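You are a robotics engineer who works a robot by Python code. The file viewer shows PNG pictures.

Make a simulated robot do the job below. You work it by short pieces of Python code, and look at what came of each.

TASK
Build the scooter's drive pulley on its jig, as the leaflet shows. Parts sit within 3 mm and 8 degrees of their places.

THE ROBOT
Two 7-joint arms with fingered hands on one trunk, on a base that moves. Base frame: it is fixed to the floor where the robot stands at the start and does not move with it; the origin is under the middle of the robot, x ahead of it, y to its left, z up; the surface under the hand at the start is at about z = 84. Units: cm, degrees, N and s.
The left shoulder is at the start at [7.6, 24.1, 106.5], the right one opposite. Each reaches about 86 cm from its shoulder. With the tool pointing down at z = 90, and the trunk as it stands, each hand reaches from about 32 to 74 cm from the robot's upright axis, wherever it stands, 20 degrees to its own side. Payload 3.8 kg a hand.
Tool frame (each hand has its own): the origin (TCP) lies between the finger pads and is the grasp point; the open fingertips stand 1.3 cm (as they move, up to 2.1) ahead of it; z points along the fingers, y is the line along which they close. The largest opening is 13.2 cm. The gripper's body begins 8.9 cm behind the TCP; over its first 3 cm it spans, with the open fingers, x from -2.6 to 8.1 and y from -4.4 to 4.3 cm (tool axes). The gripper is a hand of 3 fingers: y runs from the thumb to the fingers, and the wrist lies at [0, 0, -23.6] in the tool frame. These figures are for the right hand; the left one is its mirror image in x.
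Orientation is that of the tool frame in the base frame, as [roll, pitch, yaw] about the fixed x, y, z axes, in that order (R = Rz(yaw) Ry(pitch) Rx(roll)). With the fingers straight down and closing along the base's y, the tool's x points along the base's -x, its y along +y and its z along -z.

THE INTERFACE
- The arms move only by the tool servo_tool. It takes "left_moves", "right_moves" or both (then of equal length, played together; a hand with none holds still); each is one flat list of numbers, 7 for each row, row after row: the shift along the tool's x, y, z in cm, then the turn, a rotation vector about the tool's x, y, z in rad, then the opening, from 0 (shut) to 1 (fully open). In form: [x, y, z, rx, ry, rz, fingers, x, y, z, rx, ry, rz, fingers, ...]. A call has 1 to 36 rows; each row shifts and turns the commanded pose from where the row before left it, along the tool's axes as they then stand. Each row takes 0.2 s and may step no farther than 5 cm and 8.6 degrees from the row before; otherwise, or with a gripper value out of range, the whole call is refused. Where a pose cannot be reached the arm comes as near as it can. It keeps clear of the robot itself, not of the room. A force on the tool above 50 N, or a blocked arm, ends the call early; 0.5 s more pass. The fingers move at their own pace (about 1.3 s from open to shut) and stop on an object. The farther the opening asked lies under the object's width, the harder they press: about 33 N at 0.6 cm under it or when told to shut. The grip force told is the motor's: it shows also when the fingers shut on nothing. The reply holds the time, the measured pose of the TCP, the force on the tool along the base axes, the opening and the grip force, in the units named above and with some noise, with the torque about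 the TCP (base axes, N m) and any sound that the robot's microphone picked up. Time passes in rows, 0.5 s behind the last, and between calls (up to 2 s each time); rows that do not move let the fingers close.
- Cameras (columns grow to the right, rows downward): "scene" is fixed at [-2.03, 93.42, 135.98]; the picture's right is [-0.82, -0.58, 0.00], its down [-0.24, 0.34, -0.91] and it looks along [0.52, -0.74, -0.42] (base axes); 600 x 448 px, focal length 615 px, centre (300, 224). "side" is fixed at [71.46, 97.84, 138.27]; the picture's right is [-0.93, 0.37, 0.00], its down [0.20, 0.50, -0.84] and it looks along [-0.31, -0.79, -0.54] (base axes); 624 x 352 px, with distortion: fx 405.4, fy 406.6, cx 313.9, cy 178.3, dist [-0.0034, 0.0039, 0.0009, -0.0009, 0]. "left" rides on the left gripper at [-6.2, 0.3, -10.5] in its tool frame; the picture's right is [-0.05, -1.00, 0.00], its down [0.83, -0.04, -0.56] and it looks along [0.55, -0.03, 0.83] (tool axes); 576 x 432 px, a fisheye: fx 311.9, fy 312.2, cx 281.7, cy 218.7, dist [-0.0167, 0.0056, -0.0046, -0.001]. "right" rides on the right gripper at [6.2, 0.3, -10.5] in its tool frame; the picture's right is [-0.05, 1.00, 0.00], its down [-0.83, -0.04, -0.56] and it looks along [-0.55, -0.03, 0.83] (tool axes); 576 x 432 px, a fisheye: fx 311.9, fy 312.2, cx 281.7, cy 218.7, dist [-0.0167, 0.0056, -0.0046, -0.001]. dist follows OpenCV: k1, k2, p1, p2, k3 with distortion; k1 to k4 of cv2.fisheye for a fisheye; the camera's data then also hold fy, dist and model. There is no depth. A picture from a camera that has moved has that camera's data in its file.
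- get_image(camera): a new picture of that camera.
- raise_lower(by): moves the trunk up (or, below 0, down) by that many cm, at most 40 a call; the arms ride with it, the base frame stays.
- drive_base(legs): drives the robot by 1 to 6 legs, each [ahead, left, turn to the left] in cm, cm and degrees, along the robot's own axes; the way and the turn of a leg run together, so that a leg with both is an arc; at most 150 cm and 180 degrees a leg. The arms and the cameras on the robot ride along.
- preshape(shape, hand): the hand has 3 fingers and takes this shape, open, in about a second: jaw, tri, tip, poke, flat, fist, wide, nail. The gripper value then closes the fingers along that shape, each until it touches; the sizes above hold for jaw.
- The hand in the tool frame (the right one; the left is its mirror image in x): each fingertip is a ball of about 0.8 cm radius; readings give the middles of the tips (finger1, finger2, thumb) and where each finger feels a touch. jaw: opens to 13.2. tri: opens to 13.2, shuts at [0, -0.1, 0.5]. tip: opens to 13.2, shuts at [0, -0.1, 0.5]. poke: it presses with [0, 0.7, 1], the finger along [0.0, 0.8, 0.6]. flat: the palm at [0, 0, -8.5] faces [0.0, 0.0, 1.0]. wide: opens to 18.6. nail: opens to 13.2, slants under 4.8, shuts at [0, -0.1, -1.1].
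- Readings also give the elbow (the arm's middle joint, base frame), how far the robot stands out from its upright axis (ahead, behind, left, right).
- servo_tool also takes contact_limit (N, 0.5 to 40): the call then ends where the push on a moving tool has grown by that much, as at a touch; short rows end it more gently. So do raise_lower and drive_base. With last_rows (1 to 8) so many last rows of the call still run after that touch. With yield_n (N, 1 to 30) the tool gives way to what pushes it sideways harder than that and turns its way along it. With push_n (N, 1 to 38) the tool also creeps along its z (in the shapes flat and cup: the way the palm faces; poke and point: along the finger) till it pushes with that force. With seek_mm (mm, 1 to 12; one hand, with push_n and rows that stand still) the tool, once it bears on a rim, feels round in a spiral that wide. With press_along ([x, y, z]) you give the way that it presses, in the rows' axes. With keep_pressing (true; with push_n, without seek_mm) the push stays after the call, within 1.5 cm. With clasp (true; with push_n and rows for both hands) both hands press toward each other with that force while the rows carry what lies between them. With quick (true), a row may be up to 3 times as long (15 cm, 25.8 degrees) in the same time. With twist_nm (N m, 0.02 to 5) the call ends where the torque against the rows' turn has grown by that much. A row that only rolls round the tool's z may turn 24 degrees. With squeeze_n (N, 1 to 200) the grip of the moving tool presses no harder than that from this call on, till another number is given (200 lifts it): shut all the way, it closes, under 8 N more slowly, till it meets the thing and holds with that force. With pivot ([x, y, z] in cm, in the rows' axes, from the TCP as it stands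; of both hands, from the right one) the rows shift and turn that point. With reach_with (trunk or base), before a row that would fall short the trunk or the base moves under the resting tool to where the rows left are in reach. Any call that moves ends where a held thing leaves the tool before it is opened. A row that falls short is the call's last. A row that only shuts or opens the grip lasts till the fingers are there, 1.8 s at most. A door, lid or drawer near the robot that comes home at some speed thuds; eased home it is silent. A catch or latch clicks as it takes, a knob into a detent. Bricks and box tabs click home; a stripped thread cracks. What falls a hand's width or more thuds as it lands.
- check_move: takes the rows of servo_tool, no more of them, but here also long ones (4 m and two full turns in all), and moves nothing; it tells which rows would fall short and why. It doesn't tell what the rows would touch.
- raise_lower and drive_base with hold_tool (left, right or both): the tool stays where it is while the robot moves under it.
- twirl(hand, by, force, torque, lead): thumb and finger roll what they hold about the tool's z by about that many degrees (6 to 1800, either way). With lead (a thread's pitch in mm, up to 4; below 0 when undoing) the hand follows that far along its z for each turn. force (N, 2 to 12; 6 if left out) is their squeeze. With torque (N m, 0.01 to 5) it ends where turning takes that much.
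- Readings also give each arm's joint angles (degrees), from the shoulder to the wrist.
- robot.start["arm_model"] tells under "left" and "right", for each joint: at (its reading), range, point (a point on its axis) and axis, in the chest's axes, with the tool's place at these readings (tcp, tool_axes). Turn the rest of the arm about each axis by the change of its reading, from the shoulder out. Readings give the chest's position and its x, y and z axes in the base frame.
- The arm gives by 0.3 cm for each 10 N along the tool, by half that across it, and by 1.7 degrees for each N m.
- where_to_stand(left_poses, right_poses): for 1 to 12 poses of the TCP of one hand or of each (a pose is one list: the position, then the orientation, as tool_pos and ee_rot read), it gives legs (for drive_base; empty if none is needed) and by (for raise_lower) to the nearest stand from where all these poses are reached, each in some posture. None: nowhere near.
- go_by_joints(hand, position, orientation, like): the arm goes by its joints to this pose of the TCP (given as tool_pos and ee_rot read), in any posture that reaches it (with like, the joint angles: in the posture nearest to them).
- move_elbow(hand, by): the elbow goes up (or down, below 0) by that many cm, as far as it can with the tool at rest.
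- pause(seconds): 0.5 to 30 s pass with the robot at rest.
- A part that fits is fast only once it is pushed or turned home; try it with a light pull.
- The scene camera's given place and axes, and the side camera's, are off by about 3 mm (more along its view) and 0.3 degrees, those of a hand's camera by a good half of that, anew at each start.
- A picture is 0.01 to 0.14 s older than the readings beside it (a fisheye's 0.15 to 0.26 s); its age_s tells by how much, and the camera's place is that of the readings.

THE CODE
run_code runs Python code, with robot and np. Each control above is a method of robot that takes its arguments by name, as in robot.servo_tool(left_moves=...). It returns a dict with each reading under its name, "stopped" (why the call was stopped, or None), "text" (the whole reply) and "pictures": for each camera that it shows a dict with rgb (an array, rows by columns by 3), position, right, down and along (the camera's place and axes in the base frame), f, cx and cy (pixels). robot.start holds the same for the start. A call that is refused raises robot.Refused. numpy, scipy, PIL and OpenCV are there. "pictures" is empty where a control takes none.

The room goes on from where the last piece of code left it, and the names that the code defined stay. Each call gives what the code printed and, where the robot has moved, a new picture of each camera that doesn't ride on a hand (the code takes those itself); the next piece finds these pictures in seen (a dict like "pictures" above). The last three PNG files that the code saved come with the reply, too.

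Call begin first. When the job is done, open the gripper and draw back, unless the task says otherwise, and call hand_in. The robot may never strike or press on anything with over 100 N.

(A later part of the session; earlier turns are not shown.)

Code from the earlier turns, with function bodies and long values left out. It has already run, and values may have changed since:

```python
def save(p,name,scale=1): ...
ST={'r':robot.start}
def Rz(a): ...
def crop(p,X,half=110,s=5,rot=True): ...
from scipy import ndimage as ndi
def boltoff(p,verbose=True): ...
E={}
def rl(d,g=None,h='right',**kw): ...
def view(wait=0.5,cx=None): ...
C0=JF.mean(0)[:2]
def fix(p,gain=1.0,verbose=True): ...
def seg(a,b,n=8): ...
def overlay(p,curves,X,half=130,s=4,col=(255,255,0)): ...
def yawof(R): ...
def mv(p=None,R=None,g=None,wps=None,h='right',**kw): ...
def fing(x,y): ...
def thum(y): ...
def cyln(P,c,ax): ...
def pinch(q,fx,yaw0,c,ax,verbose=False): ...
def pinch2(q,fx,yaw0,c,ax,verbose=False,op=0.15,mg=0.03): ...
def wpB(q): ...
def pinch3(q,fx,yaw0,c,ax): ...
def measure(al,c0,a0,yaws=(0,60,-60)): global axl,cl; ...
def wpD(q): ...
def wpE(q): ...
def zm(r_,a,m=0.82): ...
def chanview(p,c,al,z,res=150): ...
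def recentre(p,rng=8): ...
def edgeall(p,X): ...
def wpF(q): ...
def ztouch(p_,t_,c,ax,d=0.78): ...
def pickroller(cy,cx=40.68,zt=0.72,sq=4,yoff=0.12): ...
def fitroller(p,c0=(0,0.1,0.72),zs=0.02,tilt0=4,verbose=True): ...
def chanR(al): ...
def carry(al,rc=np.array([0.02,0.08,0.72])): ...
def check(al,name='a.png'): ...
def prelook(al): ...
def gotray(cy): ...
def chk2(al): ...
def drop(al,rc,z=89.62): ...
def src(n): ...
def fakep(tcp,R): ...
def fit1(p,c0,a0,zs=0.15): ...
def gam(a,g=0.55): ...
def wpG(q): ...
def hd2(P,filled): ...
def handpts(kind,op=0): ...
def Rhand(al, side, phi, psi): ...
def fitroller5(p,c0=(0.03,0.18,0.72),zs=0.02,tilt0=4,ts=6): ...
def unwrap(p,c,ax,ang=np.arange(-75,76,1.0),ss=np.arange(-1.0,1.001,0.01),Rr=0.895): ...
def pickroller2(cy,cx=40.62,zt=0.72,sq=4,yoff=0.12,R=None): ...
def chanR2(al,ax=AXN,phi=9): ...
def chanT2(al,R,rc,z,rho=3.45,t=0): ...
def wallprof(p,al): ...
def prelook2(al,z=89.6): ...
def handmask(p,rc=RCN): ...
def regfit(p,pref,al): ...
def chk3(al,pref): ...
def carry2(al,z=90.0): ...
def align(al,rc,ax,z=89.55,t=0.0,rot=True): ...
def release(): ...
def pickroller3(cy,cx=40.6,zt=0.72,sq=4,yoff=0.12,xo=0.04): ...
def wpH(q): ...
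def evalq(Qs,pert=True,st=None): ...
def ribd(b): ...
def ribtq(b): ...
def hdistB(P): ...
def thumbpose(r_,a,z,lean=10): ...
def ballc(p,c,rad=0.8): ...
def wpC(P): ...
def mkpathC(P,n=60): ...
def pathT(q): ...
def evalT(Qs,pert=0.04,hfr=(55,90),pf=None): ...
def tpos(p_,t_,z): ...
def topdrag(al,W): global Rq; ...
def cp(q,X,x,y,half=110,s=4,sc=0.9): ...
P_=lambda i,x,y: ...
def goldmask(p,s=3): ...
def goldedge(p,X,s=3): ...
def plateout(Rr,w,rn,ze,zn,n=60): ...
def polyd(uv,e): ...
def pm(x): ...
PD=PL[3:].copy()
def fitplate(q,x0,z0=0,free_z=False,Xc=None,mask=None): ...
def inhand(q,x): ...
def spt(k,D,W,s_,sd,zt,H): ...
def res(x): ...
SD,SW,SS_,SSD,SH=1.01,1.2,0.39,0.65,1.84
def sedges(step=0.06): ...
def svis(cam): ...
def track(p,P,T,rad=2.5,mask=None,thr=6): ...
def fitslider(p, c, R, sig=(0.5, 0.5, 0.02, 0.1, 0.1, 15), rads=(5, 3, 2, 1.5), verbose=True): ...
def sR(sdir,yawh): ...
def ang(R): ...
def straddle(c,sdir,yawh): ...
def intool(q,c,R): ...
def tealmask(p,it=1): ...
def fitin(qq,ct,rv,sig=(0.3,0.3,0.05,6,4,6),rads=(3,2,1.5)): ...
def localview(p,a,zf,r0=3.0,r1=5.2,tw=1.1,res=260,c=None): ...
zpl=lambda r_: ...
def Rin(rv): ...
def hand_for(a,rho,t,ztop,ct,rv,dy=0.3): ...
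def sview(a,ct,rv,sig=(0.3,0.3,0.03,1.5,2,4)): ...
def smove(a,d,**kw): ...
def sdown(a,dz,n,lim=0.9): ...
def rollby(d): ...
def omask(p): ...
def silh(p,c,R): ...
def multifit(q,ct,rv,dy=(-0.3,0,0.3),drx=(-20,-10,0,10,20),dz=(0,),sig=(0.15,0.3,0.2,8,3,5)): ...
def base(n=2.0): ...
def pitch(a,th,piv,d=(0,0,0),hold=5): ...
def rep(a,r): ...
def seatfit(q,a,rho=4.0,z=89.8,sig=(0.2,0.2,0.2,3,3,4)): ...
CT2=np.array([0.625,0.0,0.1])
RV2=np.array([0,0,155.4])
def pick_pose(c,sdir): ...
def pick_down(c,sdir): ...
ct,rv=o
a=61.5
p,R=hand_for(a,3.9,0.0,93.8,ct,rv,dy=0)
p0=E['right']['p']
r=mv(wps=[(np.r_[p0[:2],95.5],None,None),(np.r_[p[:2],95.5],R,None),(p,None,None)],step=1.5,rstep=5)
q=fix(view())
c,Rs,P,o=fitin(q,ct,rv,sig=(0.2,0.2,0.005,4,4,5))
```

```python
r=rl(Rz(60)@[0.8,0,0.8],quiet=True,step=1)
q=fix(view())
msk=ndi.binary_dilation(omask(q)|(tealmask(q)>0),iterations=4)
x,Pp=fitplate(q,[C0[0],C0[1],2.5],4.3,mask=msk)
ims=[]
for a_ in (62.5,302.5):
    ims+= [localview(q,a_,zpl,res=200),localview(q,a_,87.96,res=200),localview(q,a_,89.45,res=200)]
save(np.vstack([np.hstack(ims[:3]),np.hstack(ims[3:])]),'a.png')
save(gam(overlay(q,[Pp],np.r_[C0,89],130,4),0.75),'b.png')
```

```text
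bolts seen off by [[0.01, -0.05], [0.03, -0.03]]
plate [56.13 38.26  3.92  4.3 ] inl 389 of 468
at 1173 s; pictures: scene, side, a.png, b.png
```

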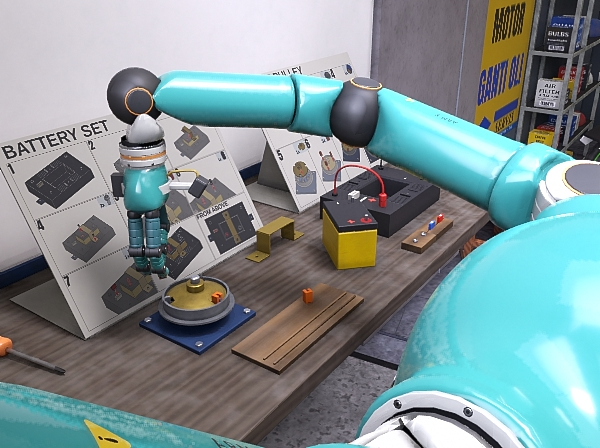

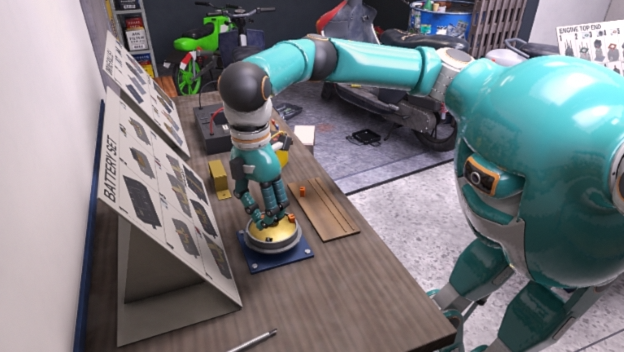

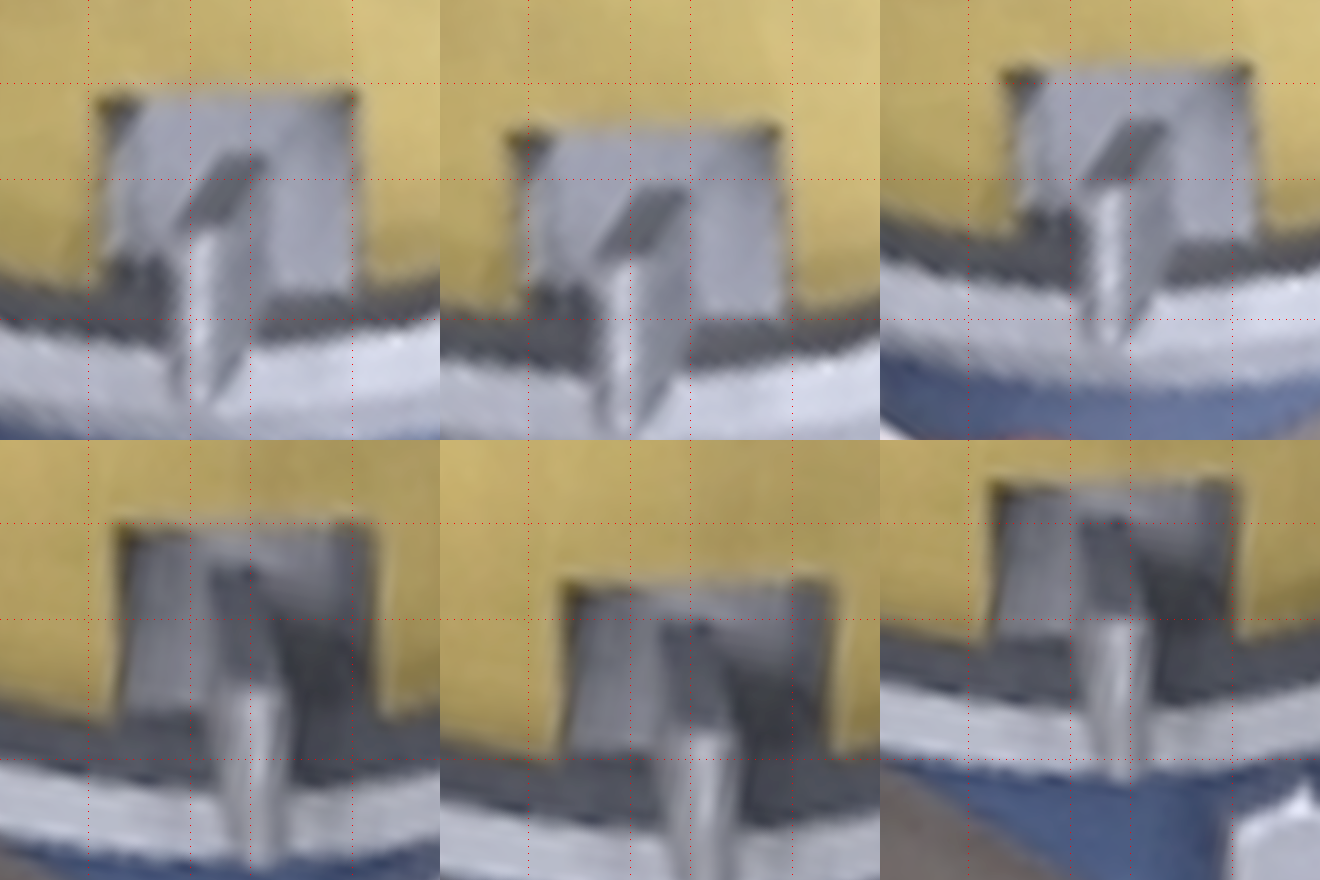

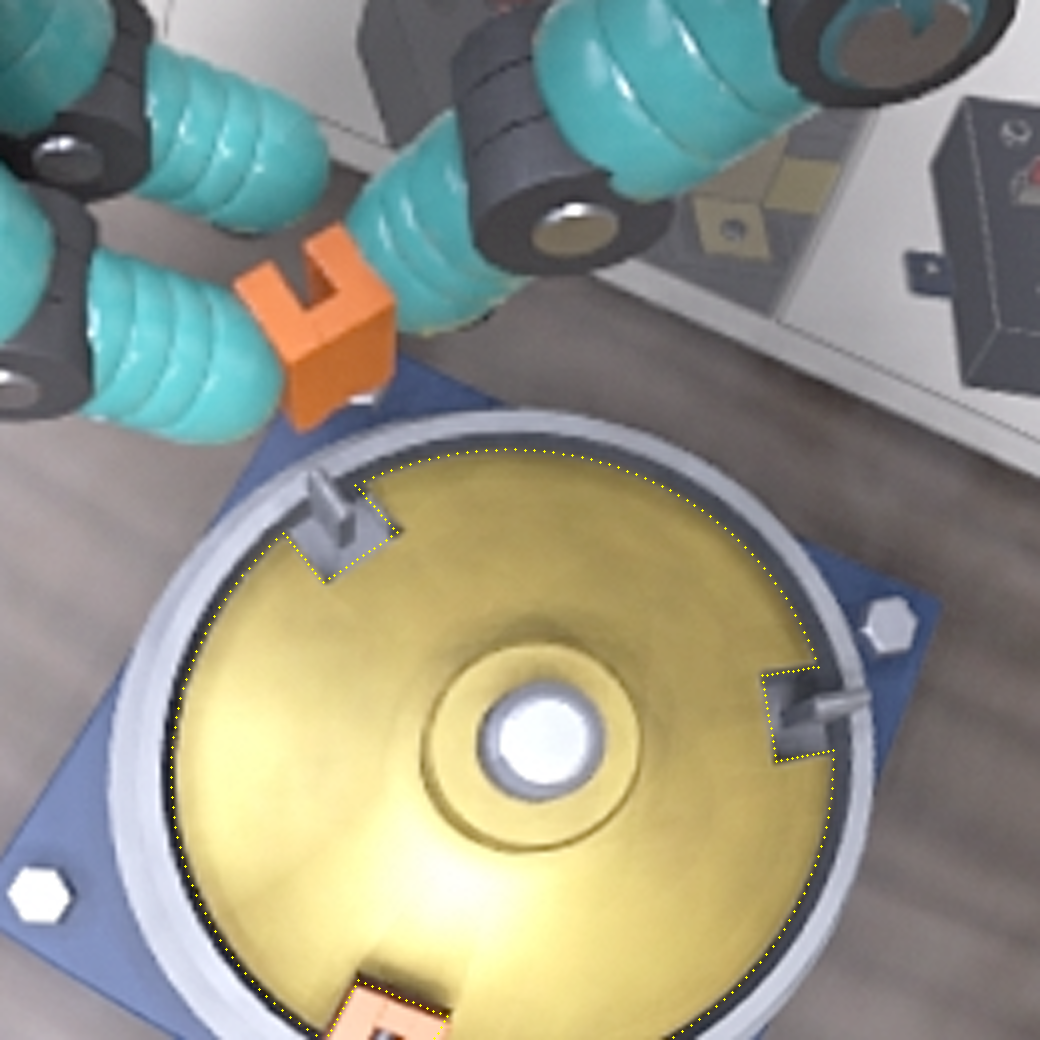

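```python
ct=np.array([0.654,0.076,0.085]); rv=np.array([-0.3,-3.05,151.3]); a=63.1
p,R=hand_for(a,3.93,0.0,91.65,ct,rv,dy=0)
r=mv(wps=[(p+[0,0,1.2],R,None),(p,None,None)],step=0.5,hold=2)
PL=np.array([56.13,38.26,3.9])
def sview2(a,ct,rv,PL,usebolts=False):
    q=view(); msk=ndi.binary_dilation(omask(q)|(tealmask(q)>0),iterations=4)
    bo=boltoff(q)
    x,Pp=fitplate(q,PL,4.3,mask=msk); d=np.r_[x[:2]-PL[:2],0]; print('plate off',d.round(2),'yaw',x[2].round(1))
    E['right']['p']=E['right']['p']-d; q['position']=q['position']-d; q['tcp']=q['tcp']-d; Pp=Pp-d
    c,R,P,o=fitin(q,ct,rv,sig=(0.2,0.2,0.005,2,2,3))
    top=Rz(-a)@(c-np.r_[C0,0]); bot=Rz(-a)@(c+R@[0,0,-SH]-np.r_[C0,0]); print('top',top.round(2),'bottom',bot.round(2),'yaw %.1f'%((ang(R)-a+180)%360-180))
    RIB=[np.r_[C0,0]+seg([3.93,s_*0.15,z_],[4.6,s_*0.15,z_],8)@Rz(a).T for s_ in (1,-1) for z_ in (87.96,)]
    return q,o,top,bot,gam(overlay(q,[P,Pp]+RIB,c+[0,0,-1],60,7),0.75)
q,o,top,bot,im=sview2(a,ct,rv,PL); save(im,'a.png')
```

```text
est [58.48 42.04 91.73] read [58.48, 42.06, 91.76] [178.1, -0.7, -145.6] F [-0.82, 0.06, -0.35] w 0.46 gf 4.1 stop None
bolts seen off by [[0.01, 0.03]]
plate [56.16 38.28  3.92  4.3 ] inl 398 of 489
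plate off [0.03 0.02 0.  ] yaw 3.9
slider fit n 176 inl 147 med 0.3 dx [ 0.    0.    0.    0.31  0.31 -0.52]
  in tool [0.654 0.08  0.085] [  0.2  -2.8 151.8]
top [3.910e+00 2.000e-02 9.165e+01] bottom [3.900e+00 3.000e-02 8.981e+01] yaw -0.5
at 1175 s; pictures: scene, side, a.png
```

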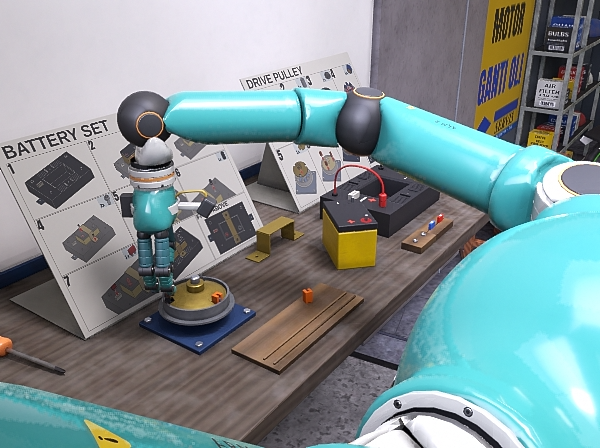

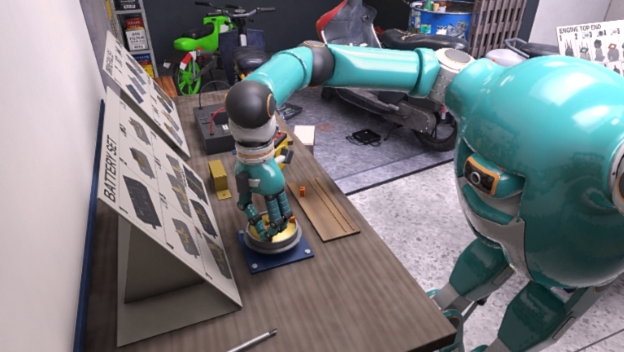

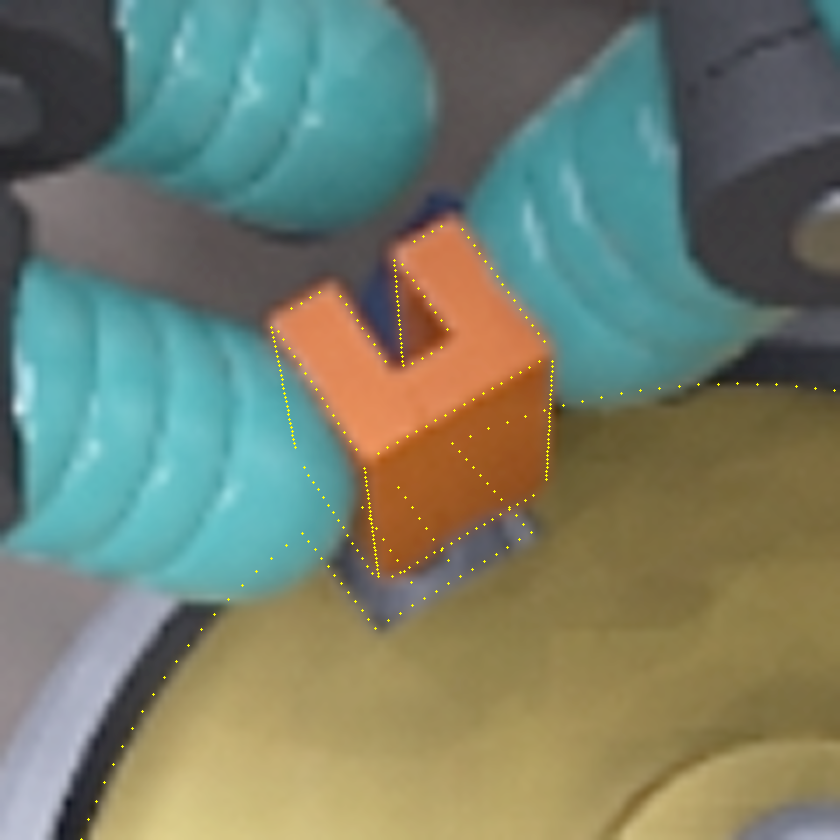

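```python
ok=sdown(a,0.21,3)
q,o,top,bot,im=sview2(a,ct,rv,PL); save(im,'a.png')
```

```text
F(r,t,z) [-0.07  0.28 -0.41] z 91.52
F(r,t,z) [0.42 0.   0.1 ] z 91.31
F(r,t,z) [ 0.27 -0.15 -0.05] z 91.1
bolts seen off by [[-0.01, 0.01]]
plate [56.13 38.26  3.93  4.3 ] inl 394 of 491
plate off [ 0. -0.  0.] yaw 3.9
slider fit n 179 inl 160 med 0.24 dx [ 0.    0.    0.    0.13 -0.28 -0.44]
  in tool [0.653 0.081 0.085] [ -0.6  -2.8 151.7]
top [3.910e+00 3.000e-02 9.102e+01] bottom [3.920e+00 3.000e-02 8.918e+01] yaw -0.4
at 1179 s; pictures: scene, side, a.png
```

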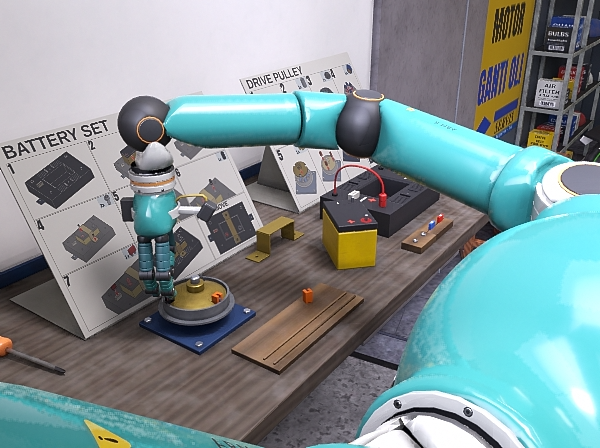

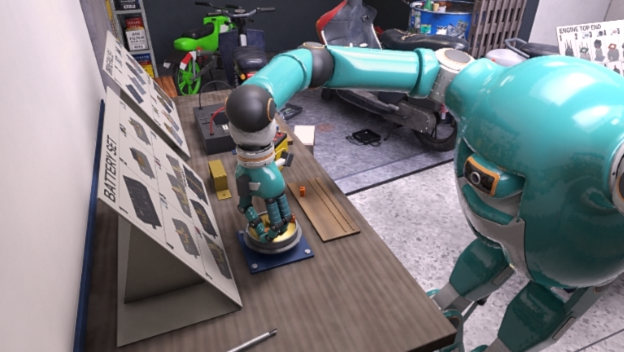

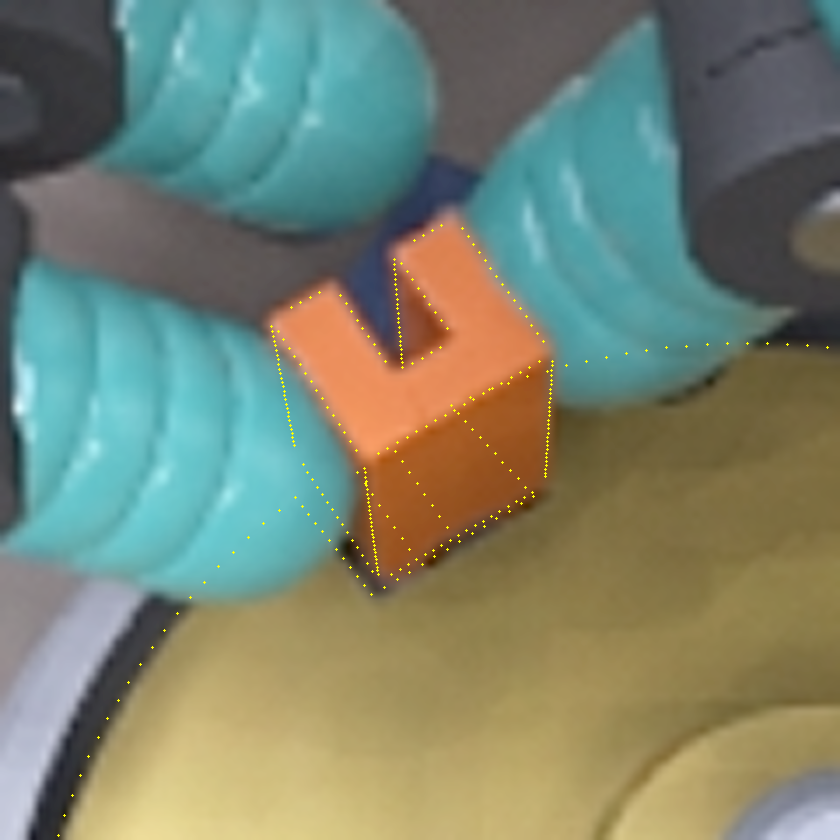

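```python
r=smove(a,[0.13,0,0],hold=3,quiet=True); print(Rz(-a)@np.array(r['right_mean force']))
ok=sdown(a,0.15,3,lim=0.8)
q,o,top,bot,im=sview2(a,ct,rv,PL); save(im,'a.png'); print(ST['r'].get('right_touch'))
```

```text
[ 0.18819251 -0.06151079 -0.2       ]
F(r,t,z) [-0.09  0.12  0.15] z 90.95
F(r,t,z) [ 0.06  0.29 -0.1 ] z 90.8
F(r,t,z) [-0.39  0.13 -0.43] z 90.65
bolts seen off by [[-0.02, 0.08]]
plate [56.14 38.31  3.96  4.3 ] inl 398 of 493
plate off [0.01 0.05 0.  ] yaw 4.0
slider fit n 176 inl 147 med 0.3 dx [ 0.    0.    0.    0.36 -0.21 -0.59]
  in tool [0.654 0.08  0.085] [ -0.5  -2.5 151.9]
top [3.990e+00 1.000e-02 9.057e+01] bottom [4.000e+00 2.000e-02 8.873e+01] yaw -0.6
[[0.92, 0.59, 0.42], None, [0.3, -0.52, 0.37]]
at 1183 s; pictures: scene, side, a.png
```

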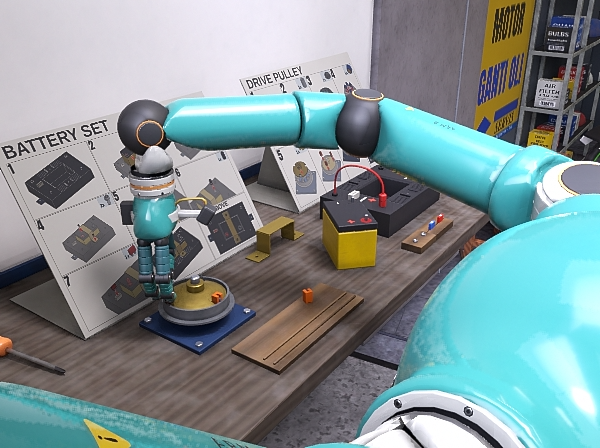

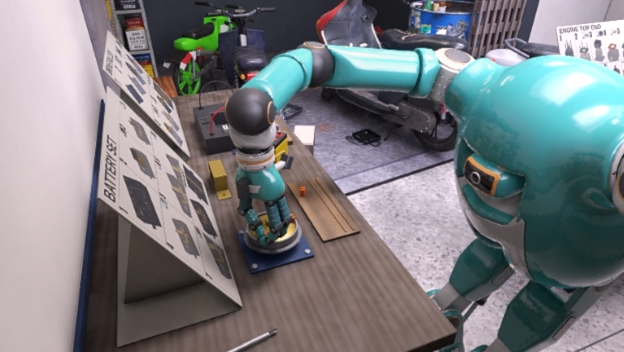

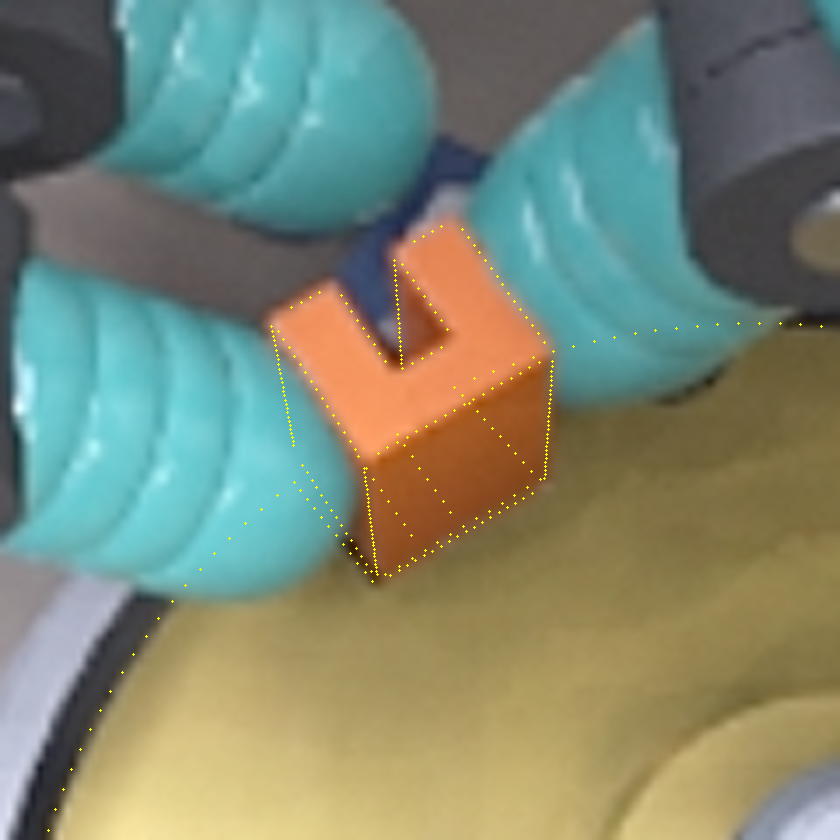

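```python
ok=sdown(a,0.13,4,lim=0.7)
q,o,top,bot,im=sview2(a,ct,rv,PL); save(im,'a.png'); print(ST['r'].get('right_touch'))
```

```text
F(r,t,z) [-0.1   0.26  0.13] z 90.52
F(r,t,z) [-0.27 -0.4   2.11] z 90.39
bolts seen off by [[-0.02, -0.0]]
plate [56.16 38.27  2.85  4.3 ] inl 227 of 492
plate off [0.03 0.01 0.  ] yaw 2.9
slider fit n 175 inl 130 med 0.24 dx [ 0.01  0.01  0.   -0.72 -1.38 -0.73]
  in tool [0.647 0.09  0.085] [ -2.4  -3.5 152. ]
top [3.980e+00 4.000e-02 9.031e+01] bottom [4.030e+00 1.000e-02 8.848e+01] yaw -0.7
[[0.91, 0.59, 0.46], None, [0.06, -0.89, 0.9]]
at 1185 s; pictures: scene, side, a.png
```

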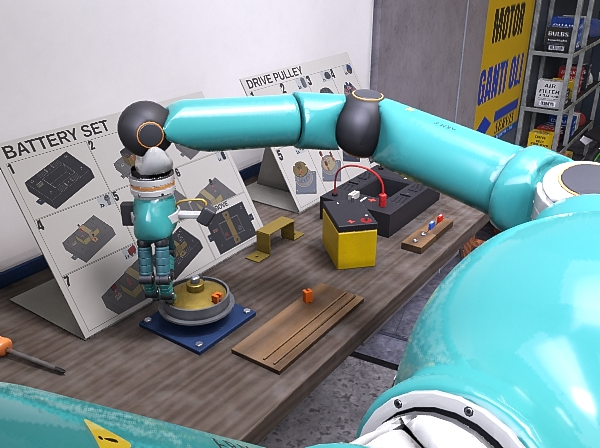

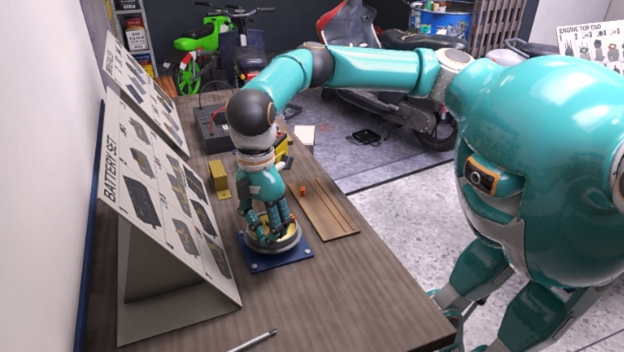

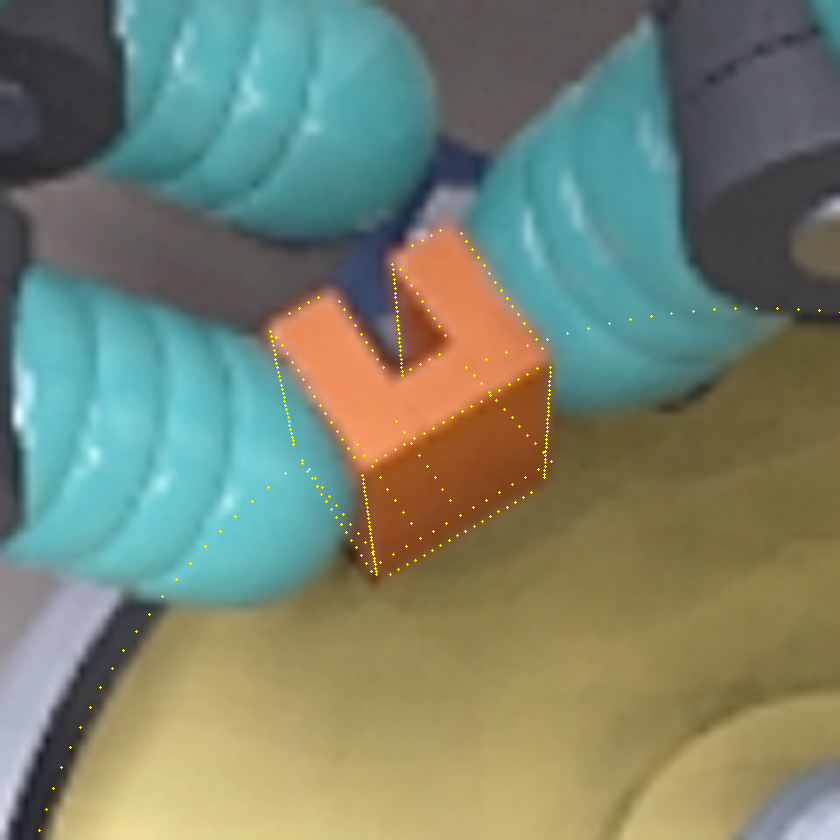

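```python
r=smove(a,[0,0,0.14],hold=3,quiet=True); print(Rz(-a)@np.array(r['right_mean force']),r.get('right_touch'))
r=mv(g=0.15,hold=4); print(r.get('right_touch'))
q=view(); save(gam(crop(q,np.r_[C0,0]+Rz(a)@[4,0,89.5],60,7),0.75),'a.png')
```

```text
[ 0.19763336 -0.14642764  0.3       ] [[0.87, 0.63, 0.49], None, [0.25, -0.66, 0.61]]
est [58.48 42.09 90.53] read [58.57, 42.17, 90.59] [178.2, -0.7, -145.6] F [0.07, -0.04, 0.93] w 2.02 gf 0.0 stop None
[None, None, [-0.57, -2.25, 1.5]]
at 1189 s; pictures: scene, side, a.png
```

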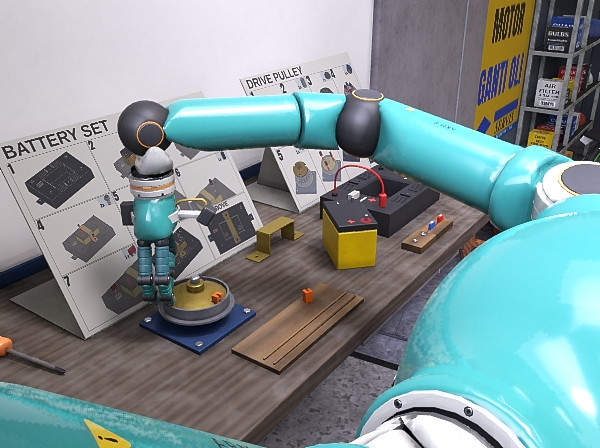

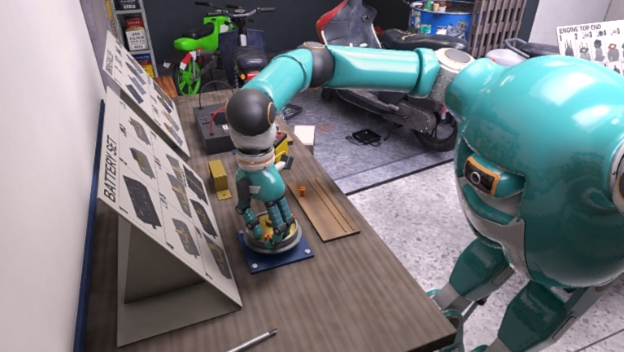

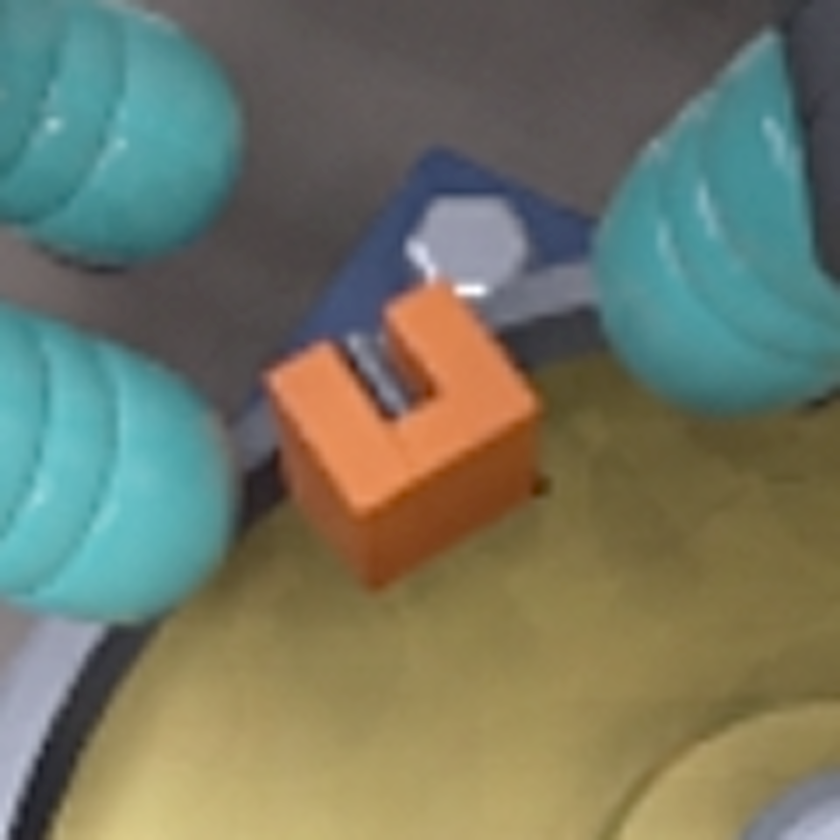

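```python
r=mv(wps=[(E['right']['p']+[0,0,1.2],None,None)],step=0.4,quiet=True)
r=rl([0,0,3.6],step=1.5,quiet=True)
q=fix(view()); msk=ndi.binary_dilation(omask(q)|(tealmask(q)>0),iterations=4)
x,Pp=fitplate(q,PL,4.3,mask=msk)
c,Rs,P=seatfit(q,60+x[2])
save(gam(overlay(q,[Pp,P],np.r_[C0,89],130,4),0.75),'b.png')
cC=np.array([45.18,25.13,86.72]); sC=-26.2
p,R=pick_pose(cC,sC); print(p,yawof(R))
r=mv(wps=[(np.r_[p[:2],95.3],R,0.16),(p+[0,0,2.2],None,None)],step=2.0)
q=view(); cC,Rs,P=fitslider(q,cC,Rz(sC)); sC=ang(Rs); print(cC,sC,ST['r']['right_fingertips'])
save(gam(overlay(q,[P],cC,70,6),0.75),'a.png')
```

```text
bolts seen off by [[-0.04, 0.03], [-0.04, 0.02], [-0.03, 0.04]]
plate [56.12 38.27  3.78  4.3 ] inl 378 of 386
slider fit n 224 inl 178 med 0.19 dx [ 0.02 -0.07  0.21 -0.2  -3.47 -0.22]
63.7795077925973 top [ 4.020e+00 -2.000e-02  9.001e+01] bottom [ 4.140e+00 -3.000e-02  8.817e+01] yaw -0.2
[45.57501831 24.64565969 86.82      ] -50.800000000000004
est [45.52 24.7  88.95] read [45.44, 24.78, 88.83] [179.9, -0.1, 129.1] F [-0.5, -0.1, 0.5] w 2.16 gf 0.0 stop None
slider fit n 222 inl 174 med 0.34 dx [-0.03  0.02  0.    0.    0.   -1.71]
[45.16297431 25.1589451  86.72437926] -27.906312942667572 [[1.21, 1.79, 0.56], [-1.13, 1.78, 0.44], [0.07, -2.0, 0.43]]
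at 1195 s; pictures: scene, side, b.png, a.png
```

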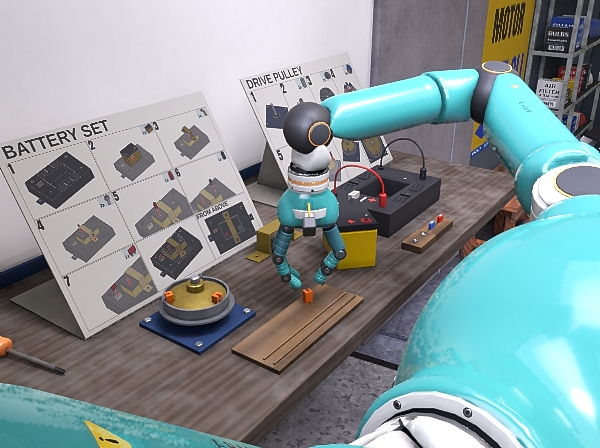

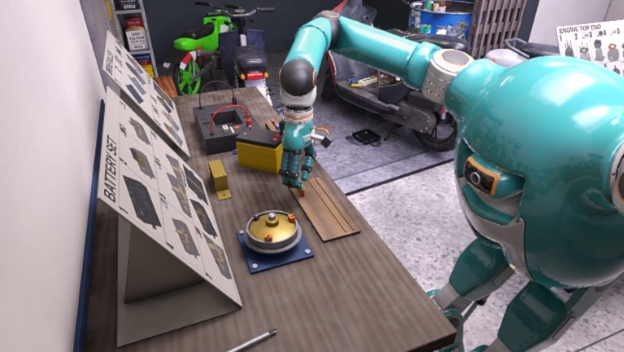

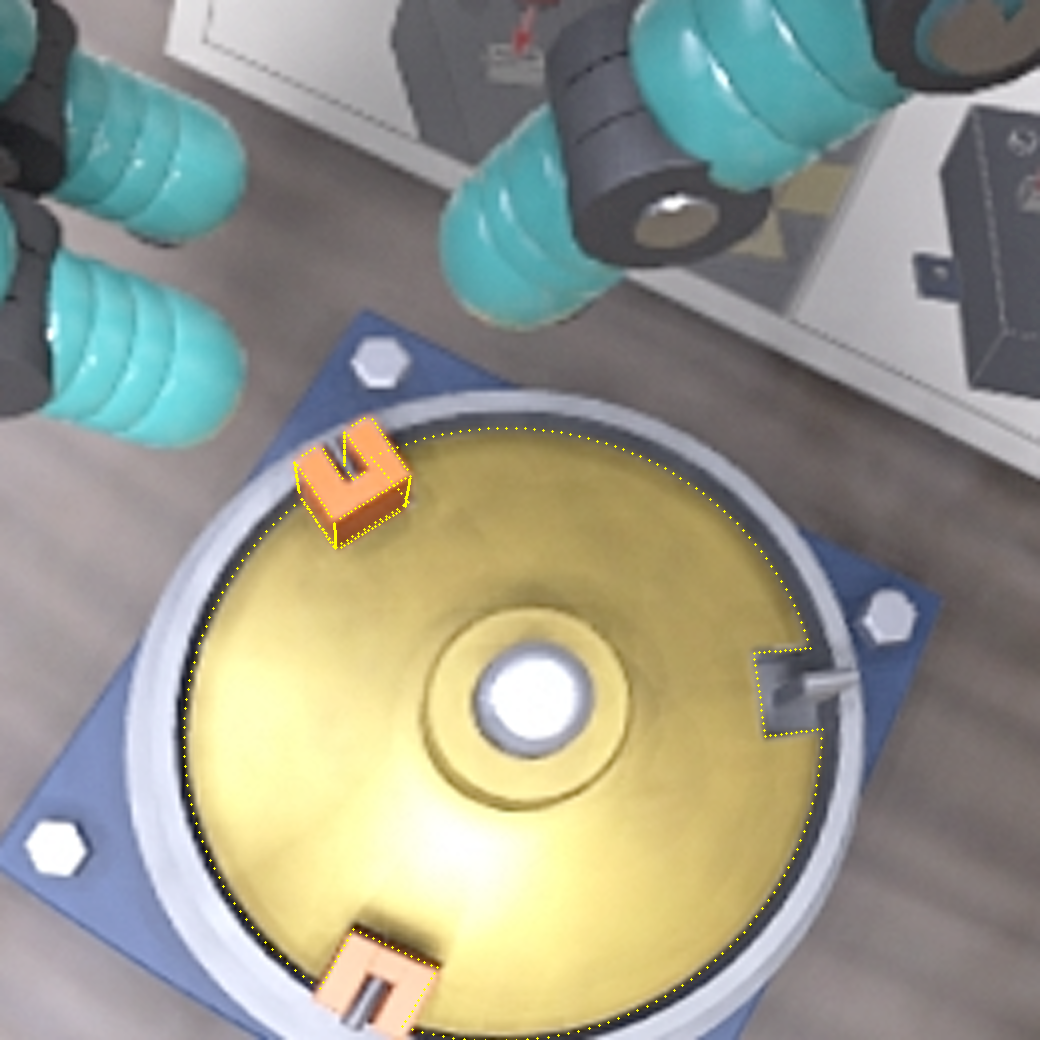

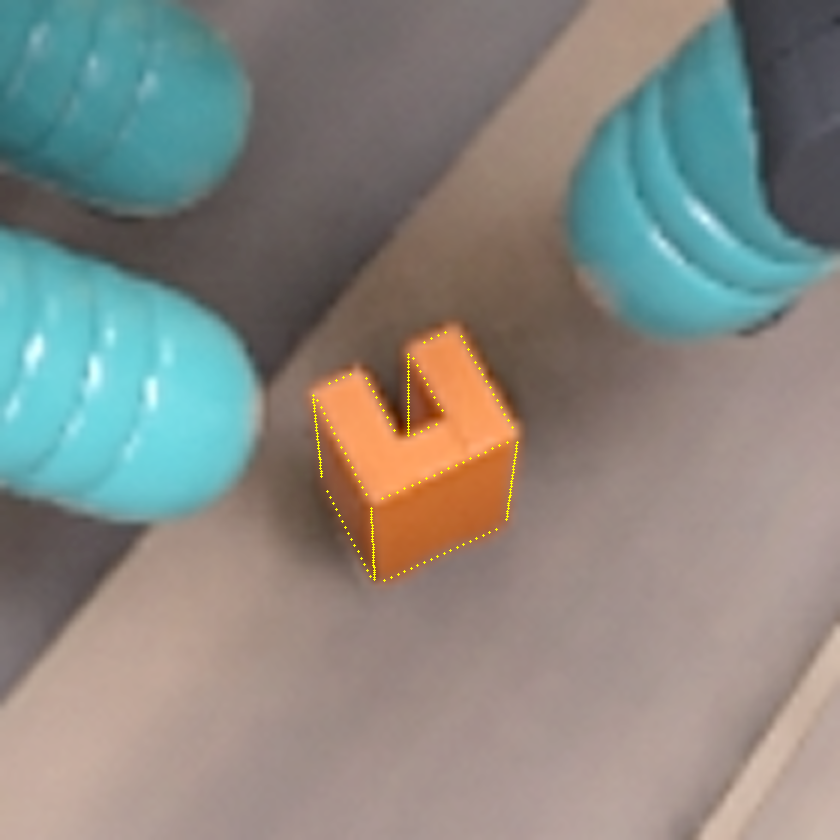

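```python
CT2=np.array([0.645,0.05,0.12]); RV2=np.array([0,0,153.0])
q,cC,Rs,P=pick_down(cC,sC)
r=mv(g=0.0,hold=5,squeeze_n=4)
print(r['right_fingertips'],r.get('right_touch'))
q=view(); c,Rs,P,o=fitin(q,CT2,RV2,sig=(0.3,0.3,0.005,5,5,10)); ct,rv=o
r=rl([0,0,0.5],step=0.2,hold=3)
q=view(2); c,Rs,P,o=fitin(q,ct,rv,sig=(0.2,0.2,0.005,4,4,5)); ct,rv=o
save(gam(overlay(q,[P],c,70,6),0.75),'a.png')
```

```text
est [45.52 24.58 86.84] read [45.58, 24.52, 86.82] [179.9, -0.2, 125.1] F [0.2, 0.2, 0.3] w 2.16 gf 0.0 stop None
slider fit n 219 inl 177 med 0.31 dx [ 0.05 -0.06  0.01  0.    0.    0.75]
off [-0.04 -0.04 -0.01] yaw 0.7
est [45.52 24.58 86.84] read [45.58, 24.53, 86.85] [179.9, -0.2, 125.1] F [-0.04, -0.06, 0.14] w 0.5 gf 4.2 stop None
[[1.16, 0.96, 0.63], [-1.18, 0.51, 0.37], [-0.08, -1.37, 0.41]] [[0.84, 0.53, 0.47], None, [0.45, -0.62, 0.48]]
slider fit n 164 inl 136 med 0.29 dx [ 0.01 -0.1   0.   -1.6   0.03  2.76]
  in tool [ 0.586 -0.034  0.12 ] [ -0.5  -2.1 150.2]
est [45.53 24.61 87.37] read [45.57, 24.7, 87.46] [179.9, -0.2, 125.1] F [-0.15, 0.12, 0.1] w 0.47 gf 3.9 stop None
slider fit n 162 inl 137 med 0.24 dx [-0.02 -0.01  0.   -1.36 -0.05  0.23]
  in tool [ 0.601 -0.057  0.119] [ -1.   -3.9 150. ]
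at 1203 s; pictures: scene, side, a.png
```

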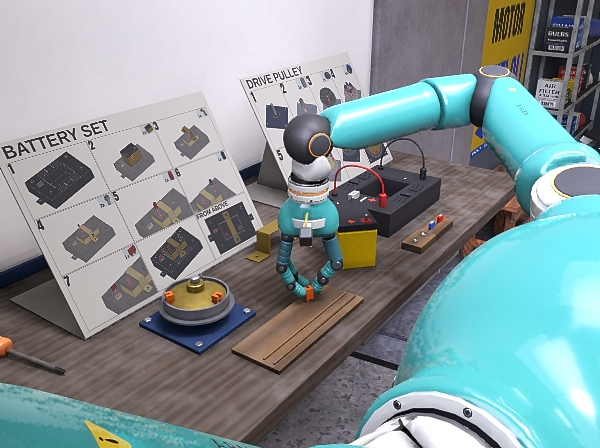

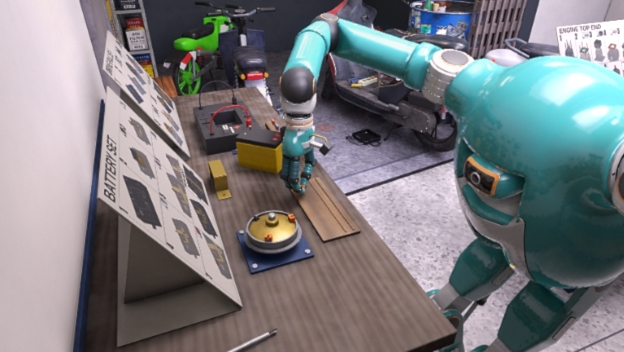

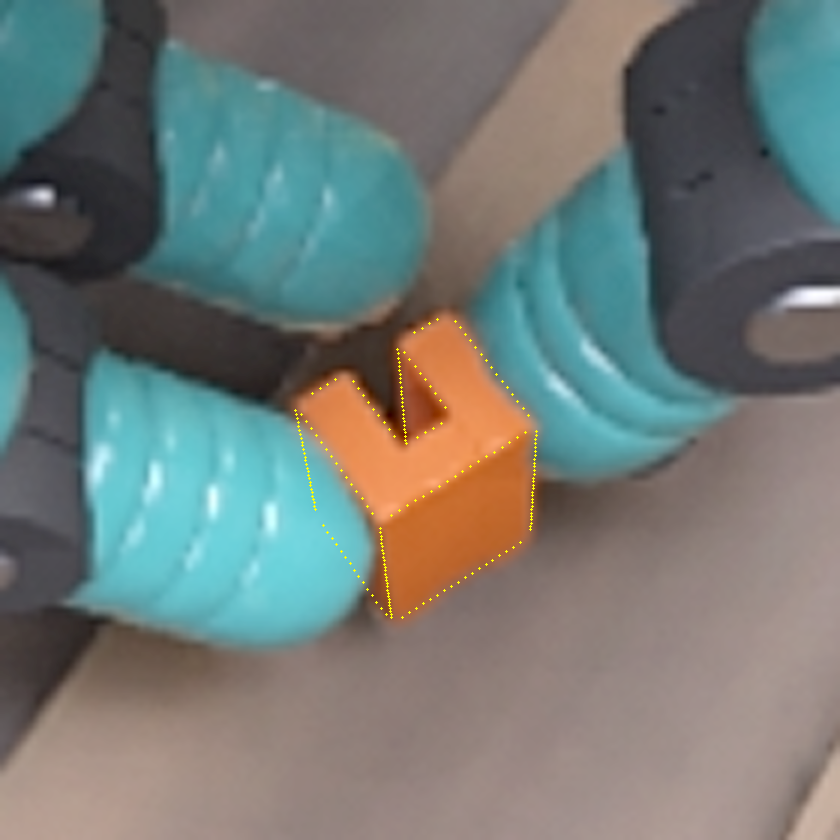

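```python
a=304.0
p,R=hand_for(a,4.7,0.0,94.6,ct,rv,dy=0); print(p,yawof(R),np.degrees(np.arccos(-R[2,2])))
p0=E['right']['p']
r=mv(wps=[(np.r_[p0[:2],95.0],None,None),(np.r_[p[:2],95.0],R,None),(p,None,None)],step=1.5,rstep=5)
q=fix(view()); c,Rs,P,o=fitin(q,ct,rv,sig=(0.2,0.2,0.005,4,4,5))
msk=ndi.binary_dilation(omask(q)|(tealmask(q)>0),iterations=4)
x,Pp=fitplate(q,PL,4.3,mask=msk)
ims=[localview(q,a,zpl,res=200),localview(q,a,87.96,res=200),localview(q,a,89.45,res=200)]
save(np.hstack(ims),'a.png')
save(gam(overlay(q,[Pp,P],np.r_[C0,89],130,4),0.75),'b.png')
```

```text
[58.84350703 33.7356012  94.70632804] -86.02423255728932 2.9570807185522243
est [58.88 33.75 94.67] read [58.93, 33.78, 94.62] [177.2, -1.6, 94.3] F [-0.8, 0.9, -0.3] w 0.47 gf 4.0 stop None
bolts seen off by [[-0.02, -0.06], [-0.06, -0.05]]
slider fit n 165 inl 143 med 0.23 dx [-0.01  0.01  0.   -0.37 -0.22 -0.82]
  in tool [ 0.615 -0.05   0.12 ] [ -1.5  -4.3 150.8]
plate [56.18 38.26  4.57  4.3 ] inl 363 of 427
at 1208 s; pictures: scene, side, a.png, b.png
```

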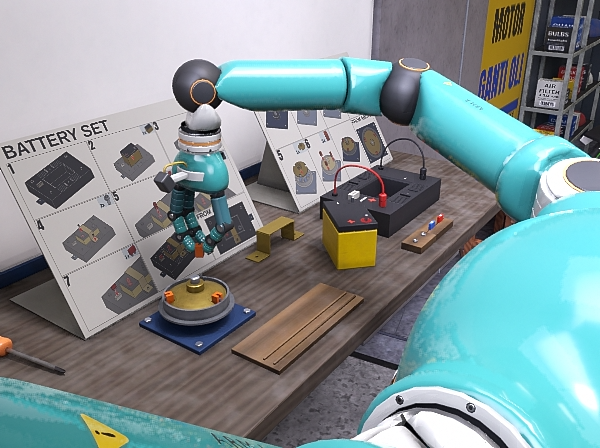

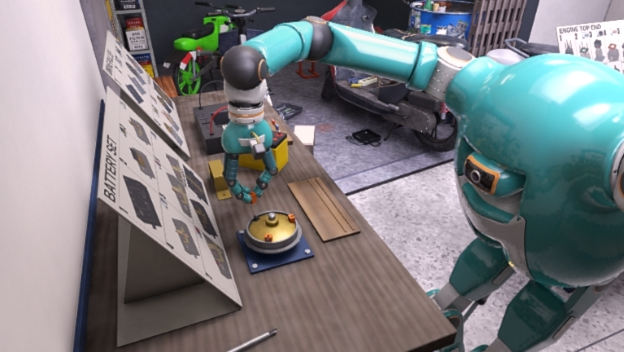

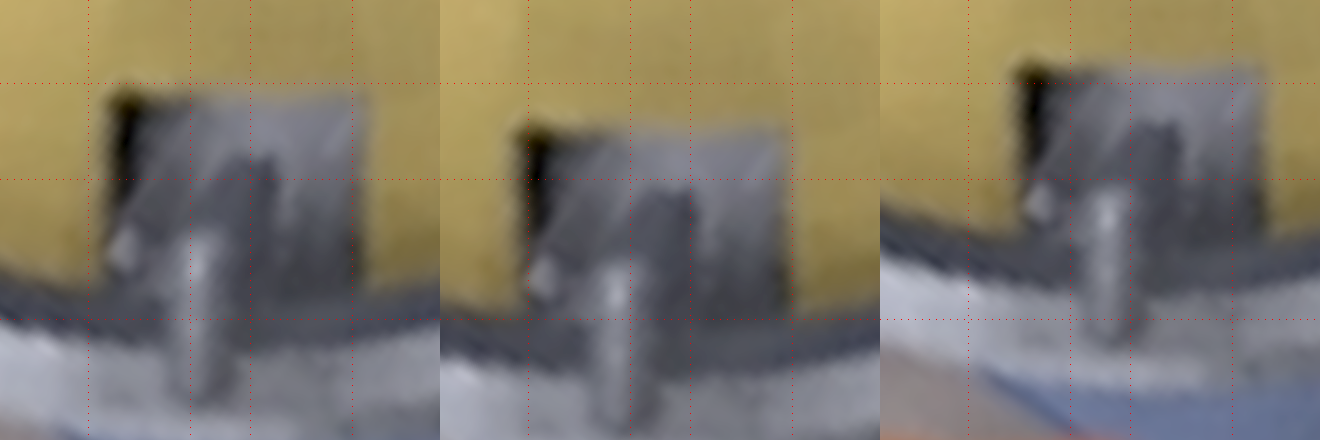

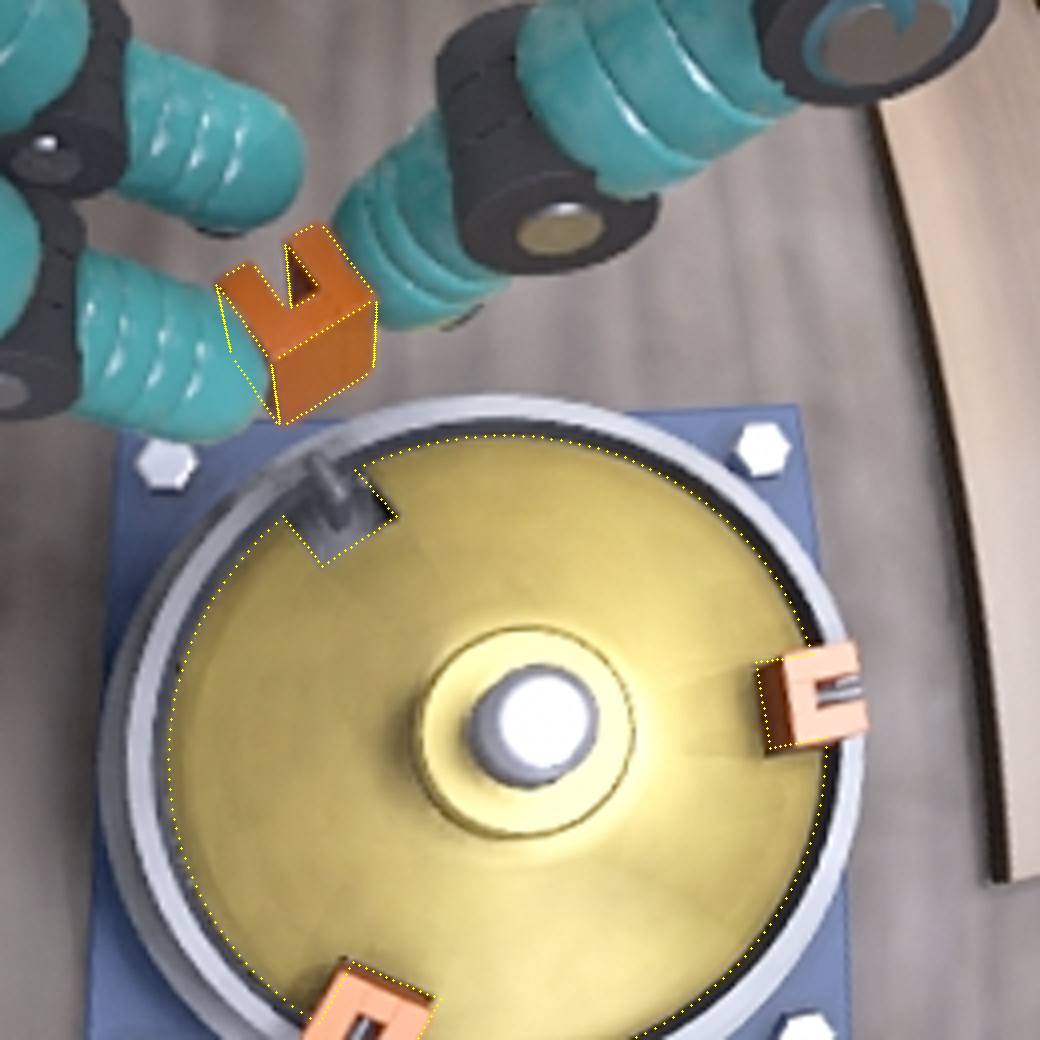

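```python
PL=x[:3].copy(); ct=np.array([0.612,-0.052,0.12]); rv=np.array([-1.3,-4.1,150.7])
p,R=hand_for(a,3.95,0.055,91.65,ct,rv,dy=0.4)
r=mv(wps=[(p+[0,0,1.2],R,None),(p,None,None)],step=0.5,hold=2)
q,o,top,bot,im=sview2(a,ct,rv,PL); save(im,'a.png')
```

```text
est [58.48 34.37 91.76] read [58.52, 34.32, 91.78] [177.3, -1.6, 95.3] F [0.22, -0.15, -0.46] w 0.47 gf 4.2 stop None
bolts seen off by []
plate [56.21 38.3   4.5   4.3 ] inl 356 of 429
plate off [0.02 0.03 0.  ] yaw 4.5
slider fit n 162 inl 130 med 0.24 dx [-0.01  0.    0.   -0.02  0.58  0.05]
  in tool [ 0.622 -0.054  0.12 ] [ -0.5  -4.3 150.7]
top [3.970e+00 2.000e-02 9.165e+01] bottom [3.950e+00 2.000e-02 8.981e+01] yaw 0.4
at 1210 s; pictures: scene, side, a.png
```

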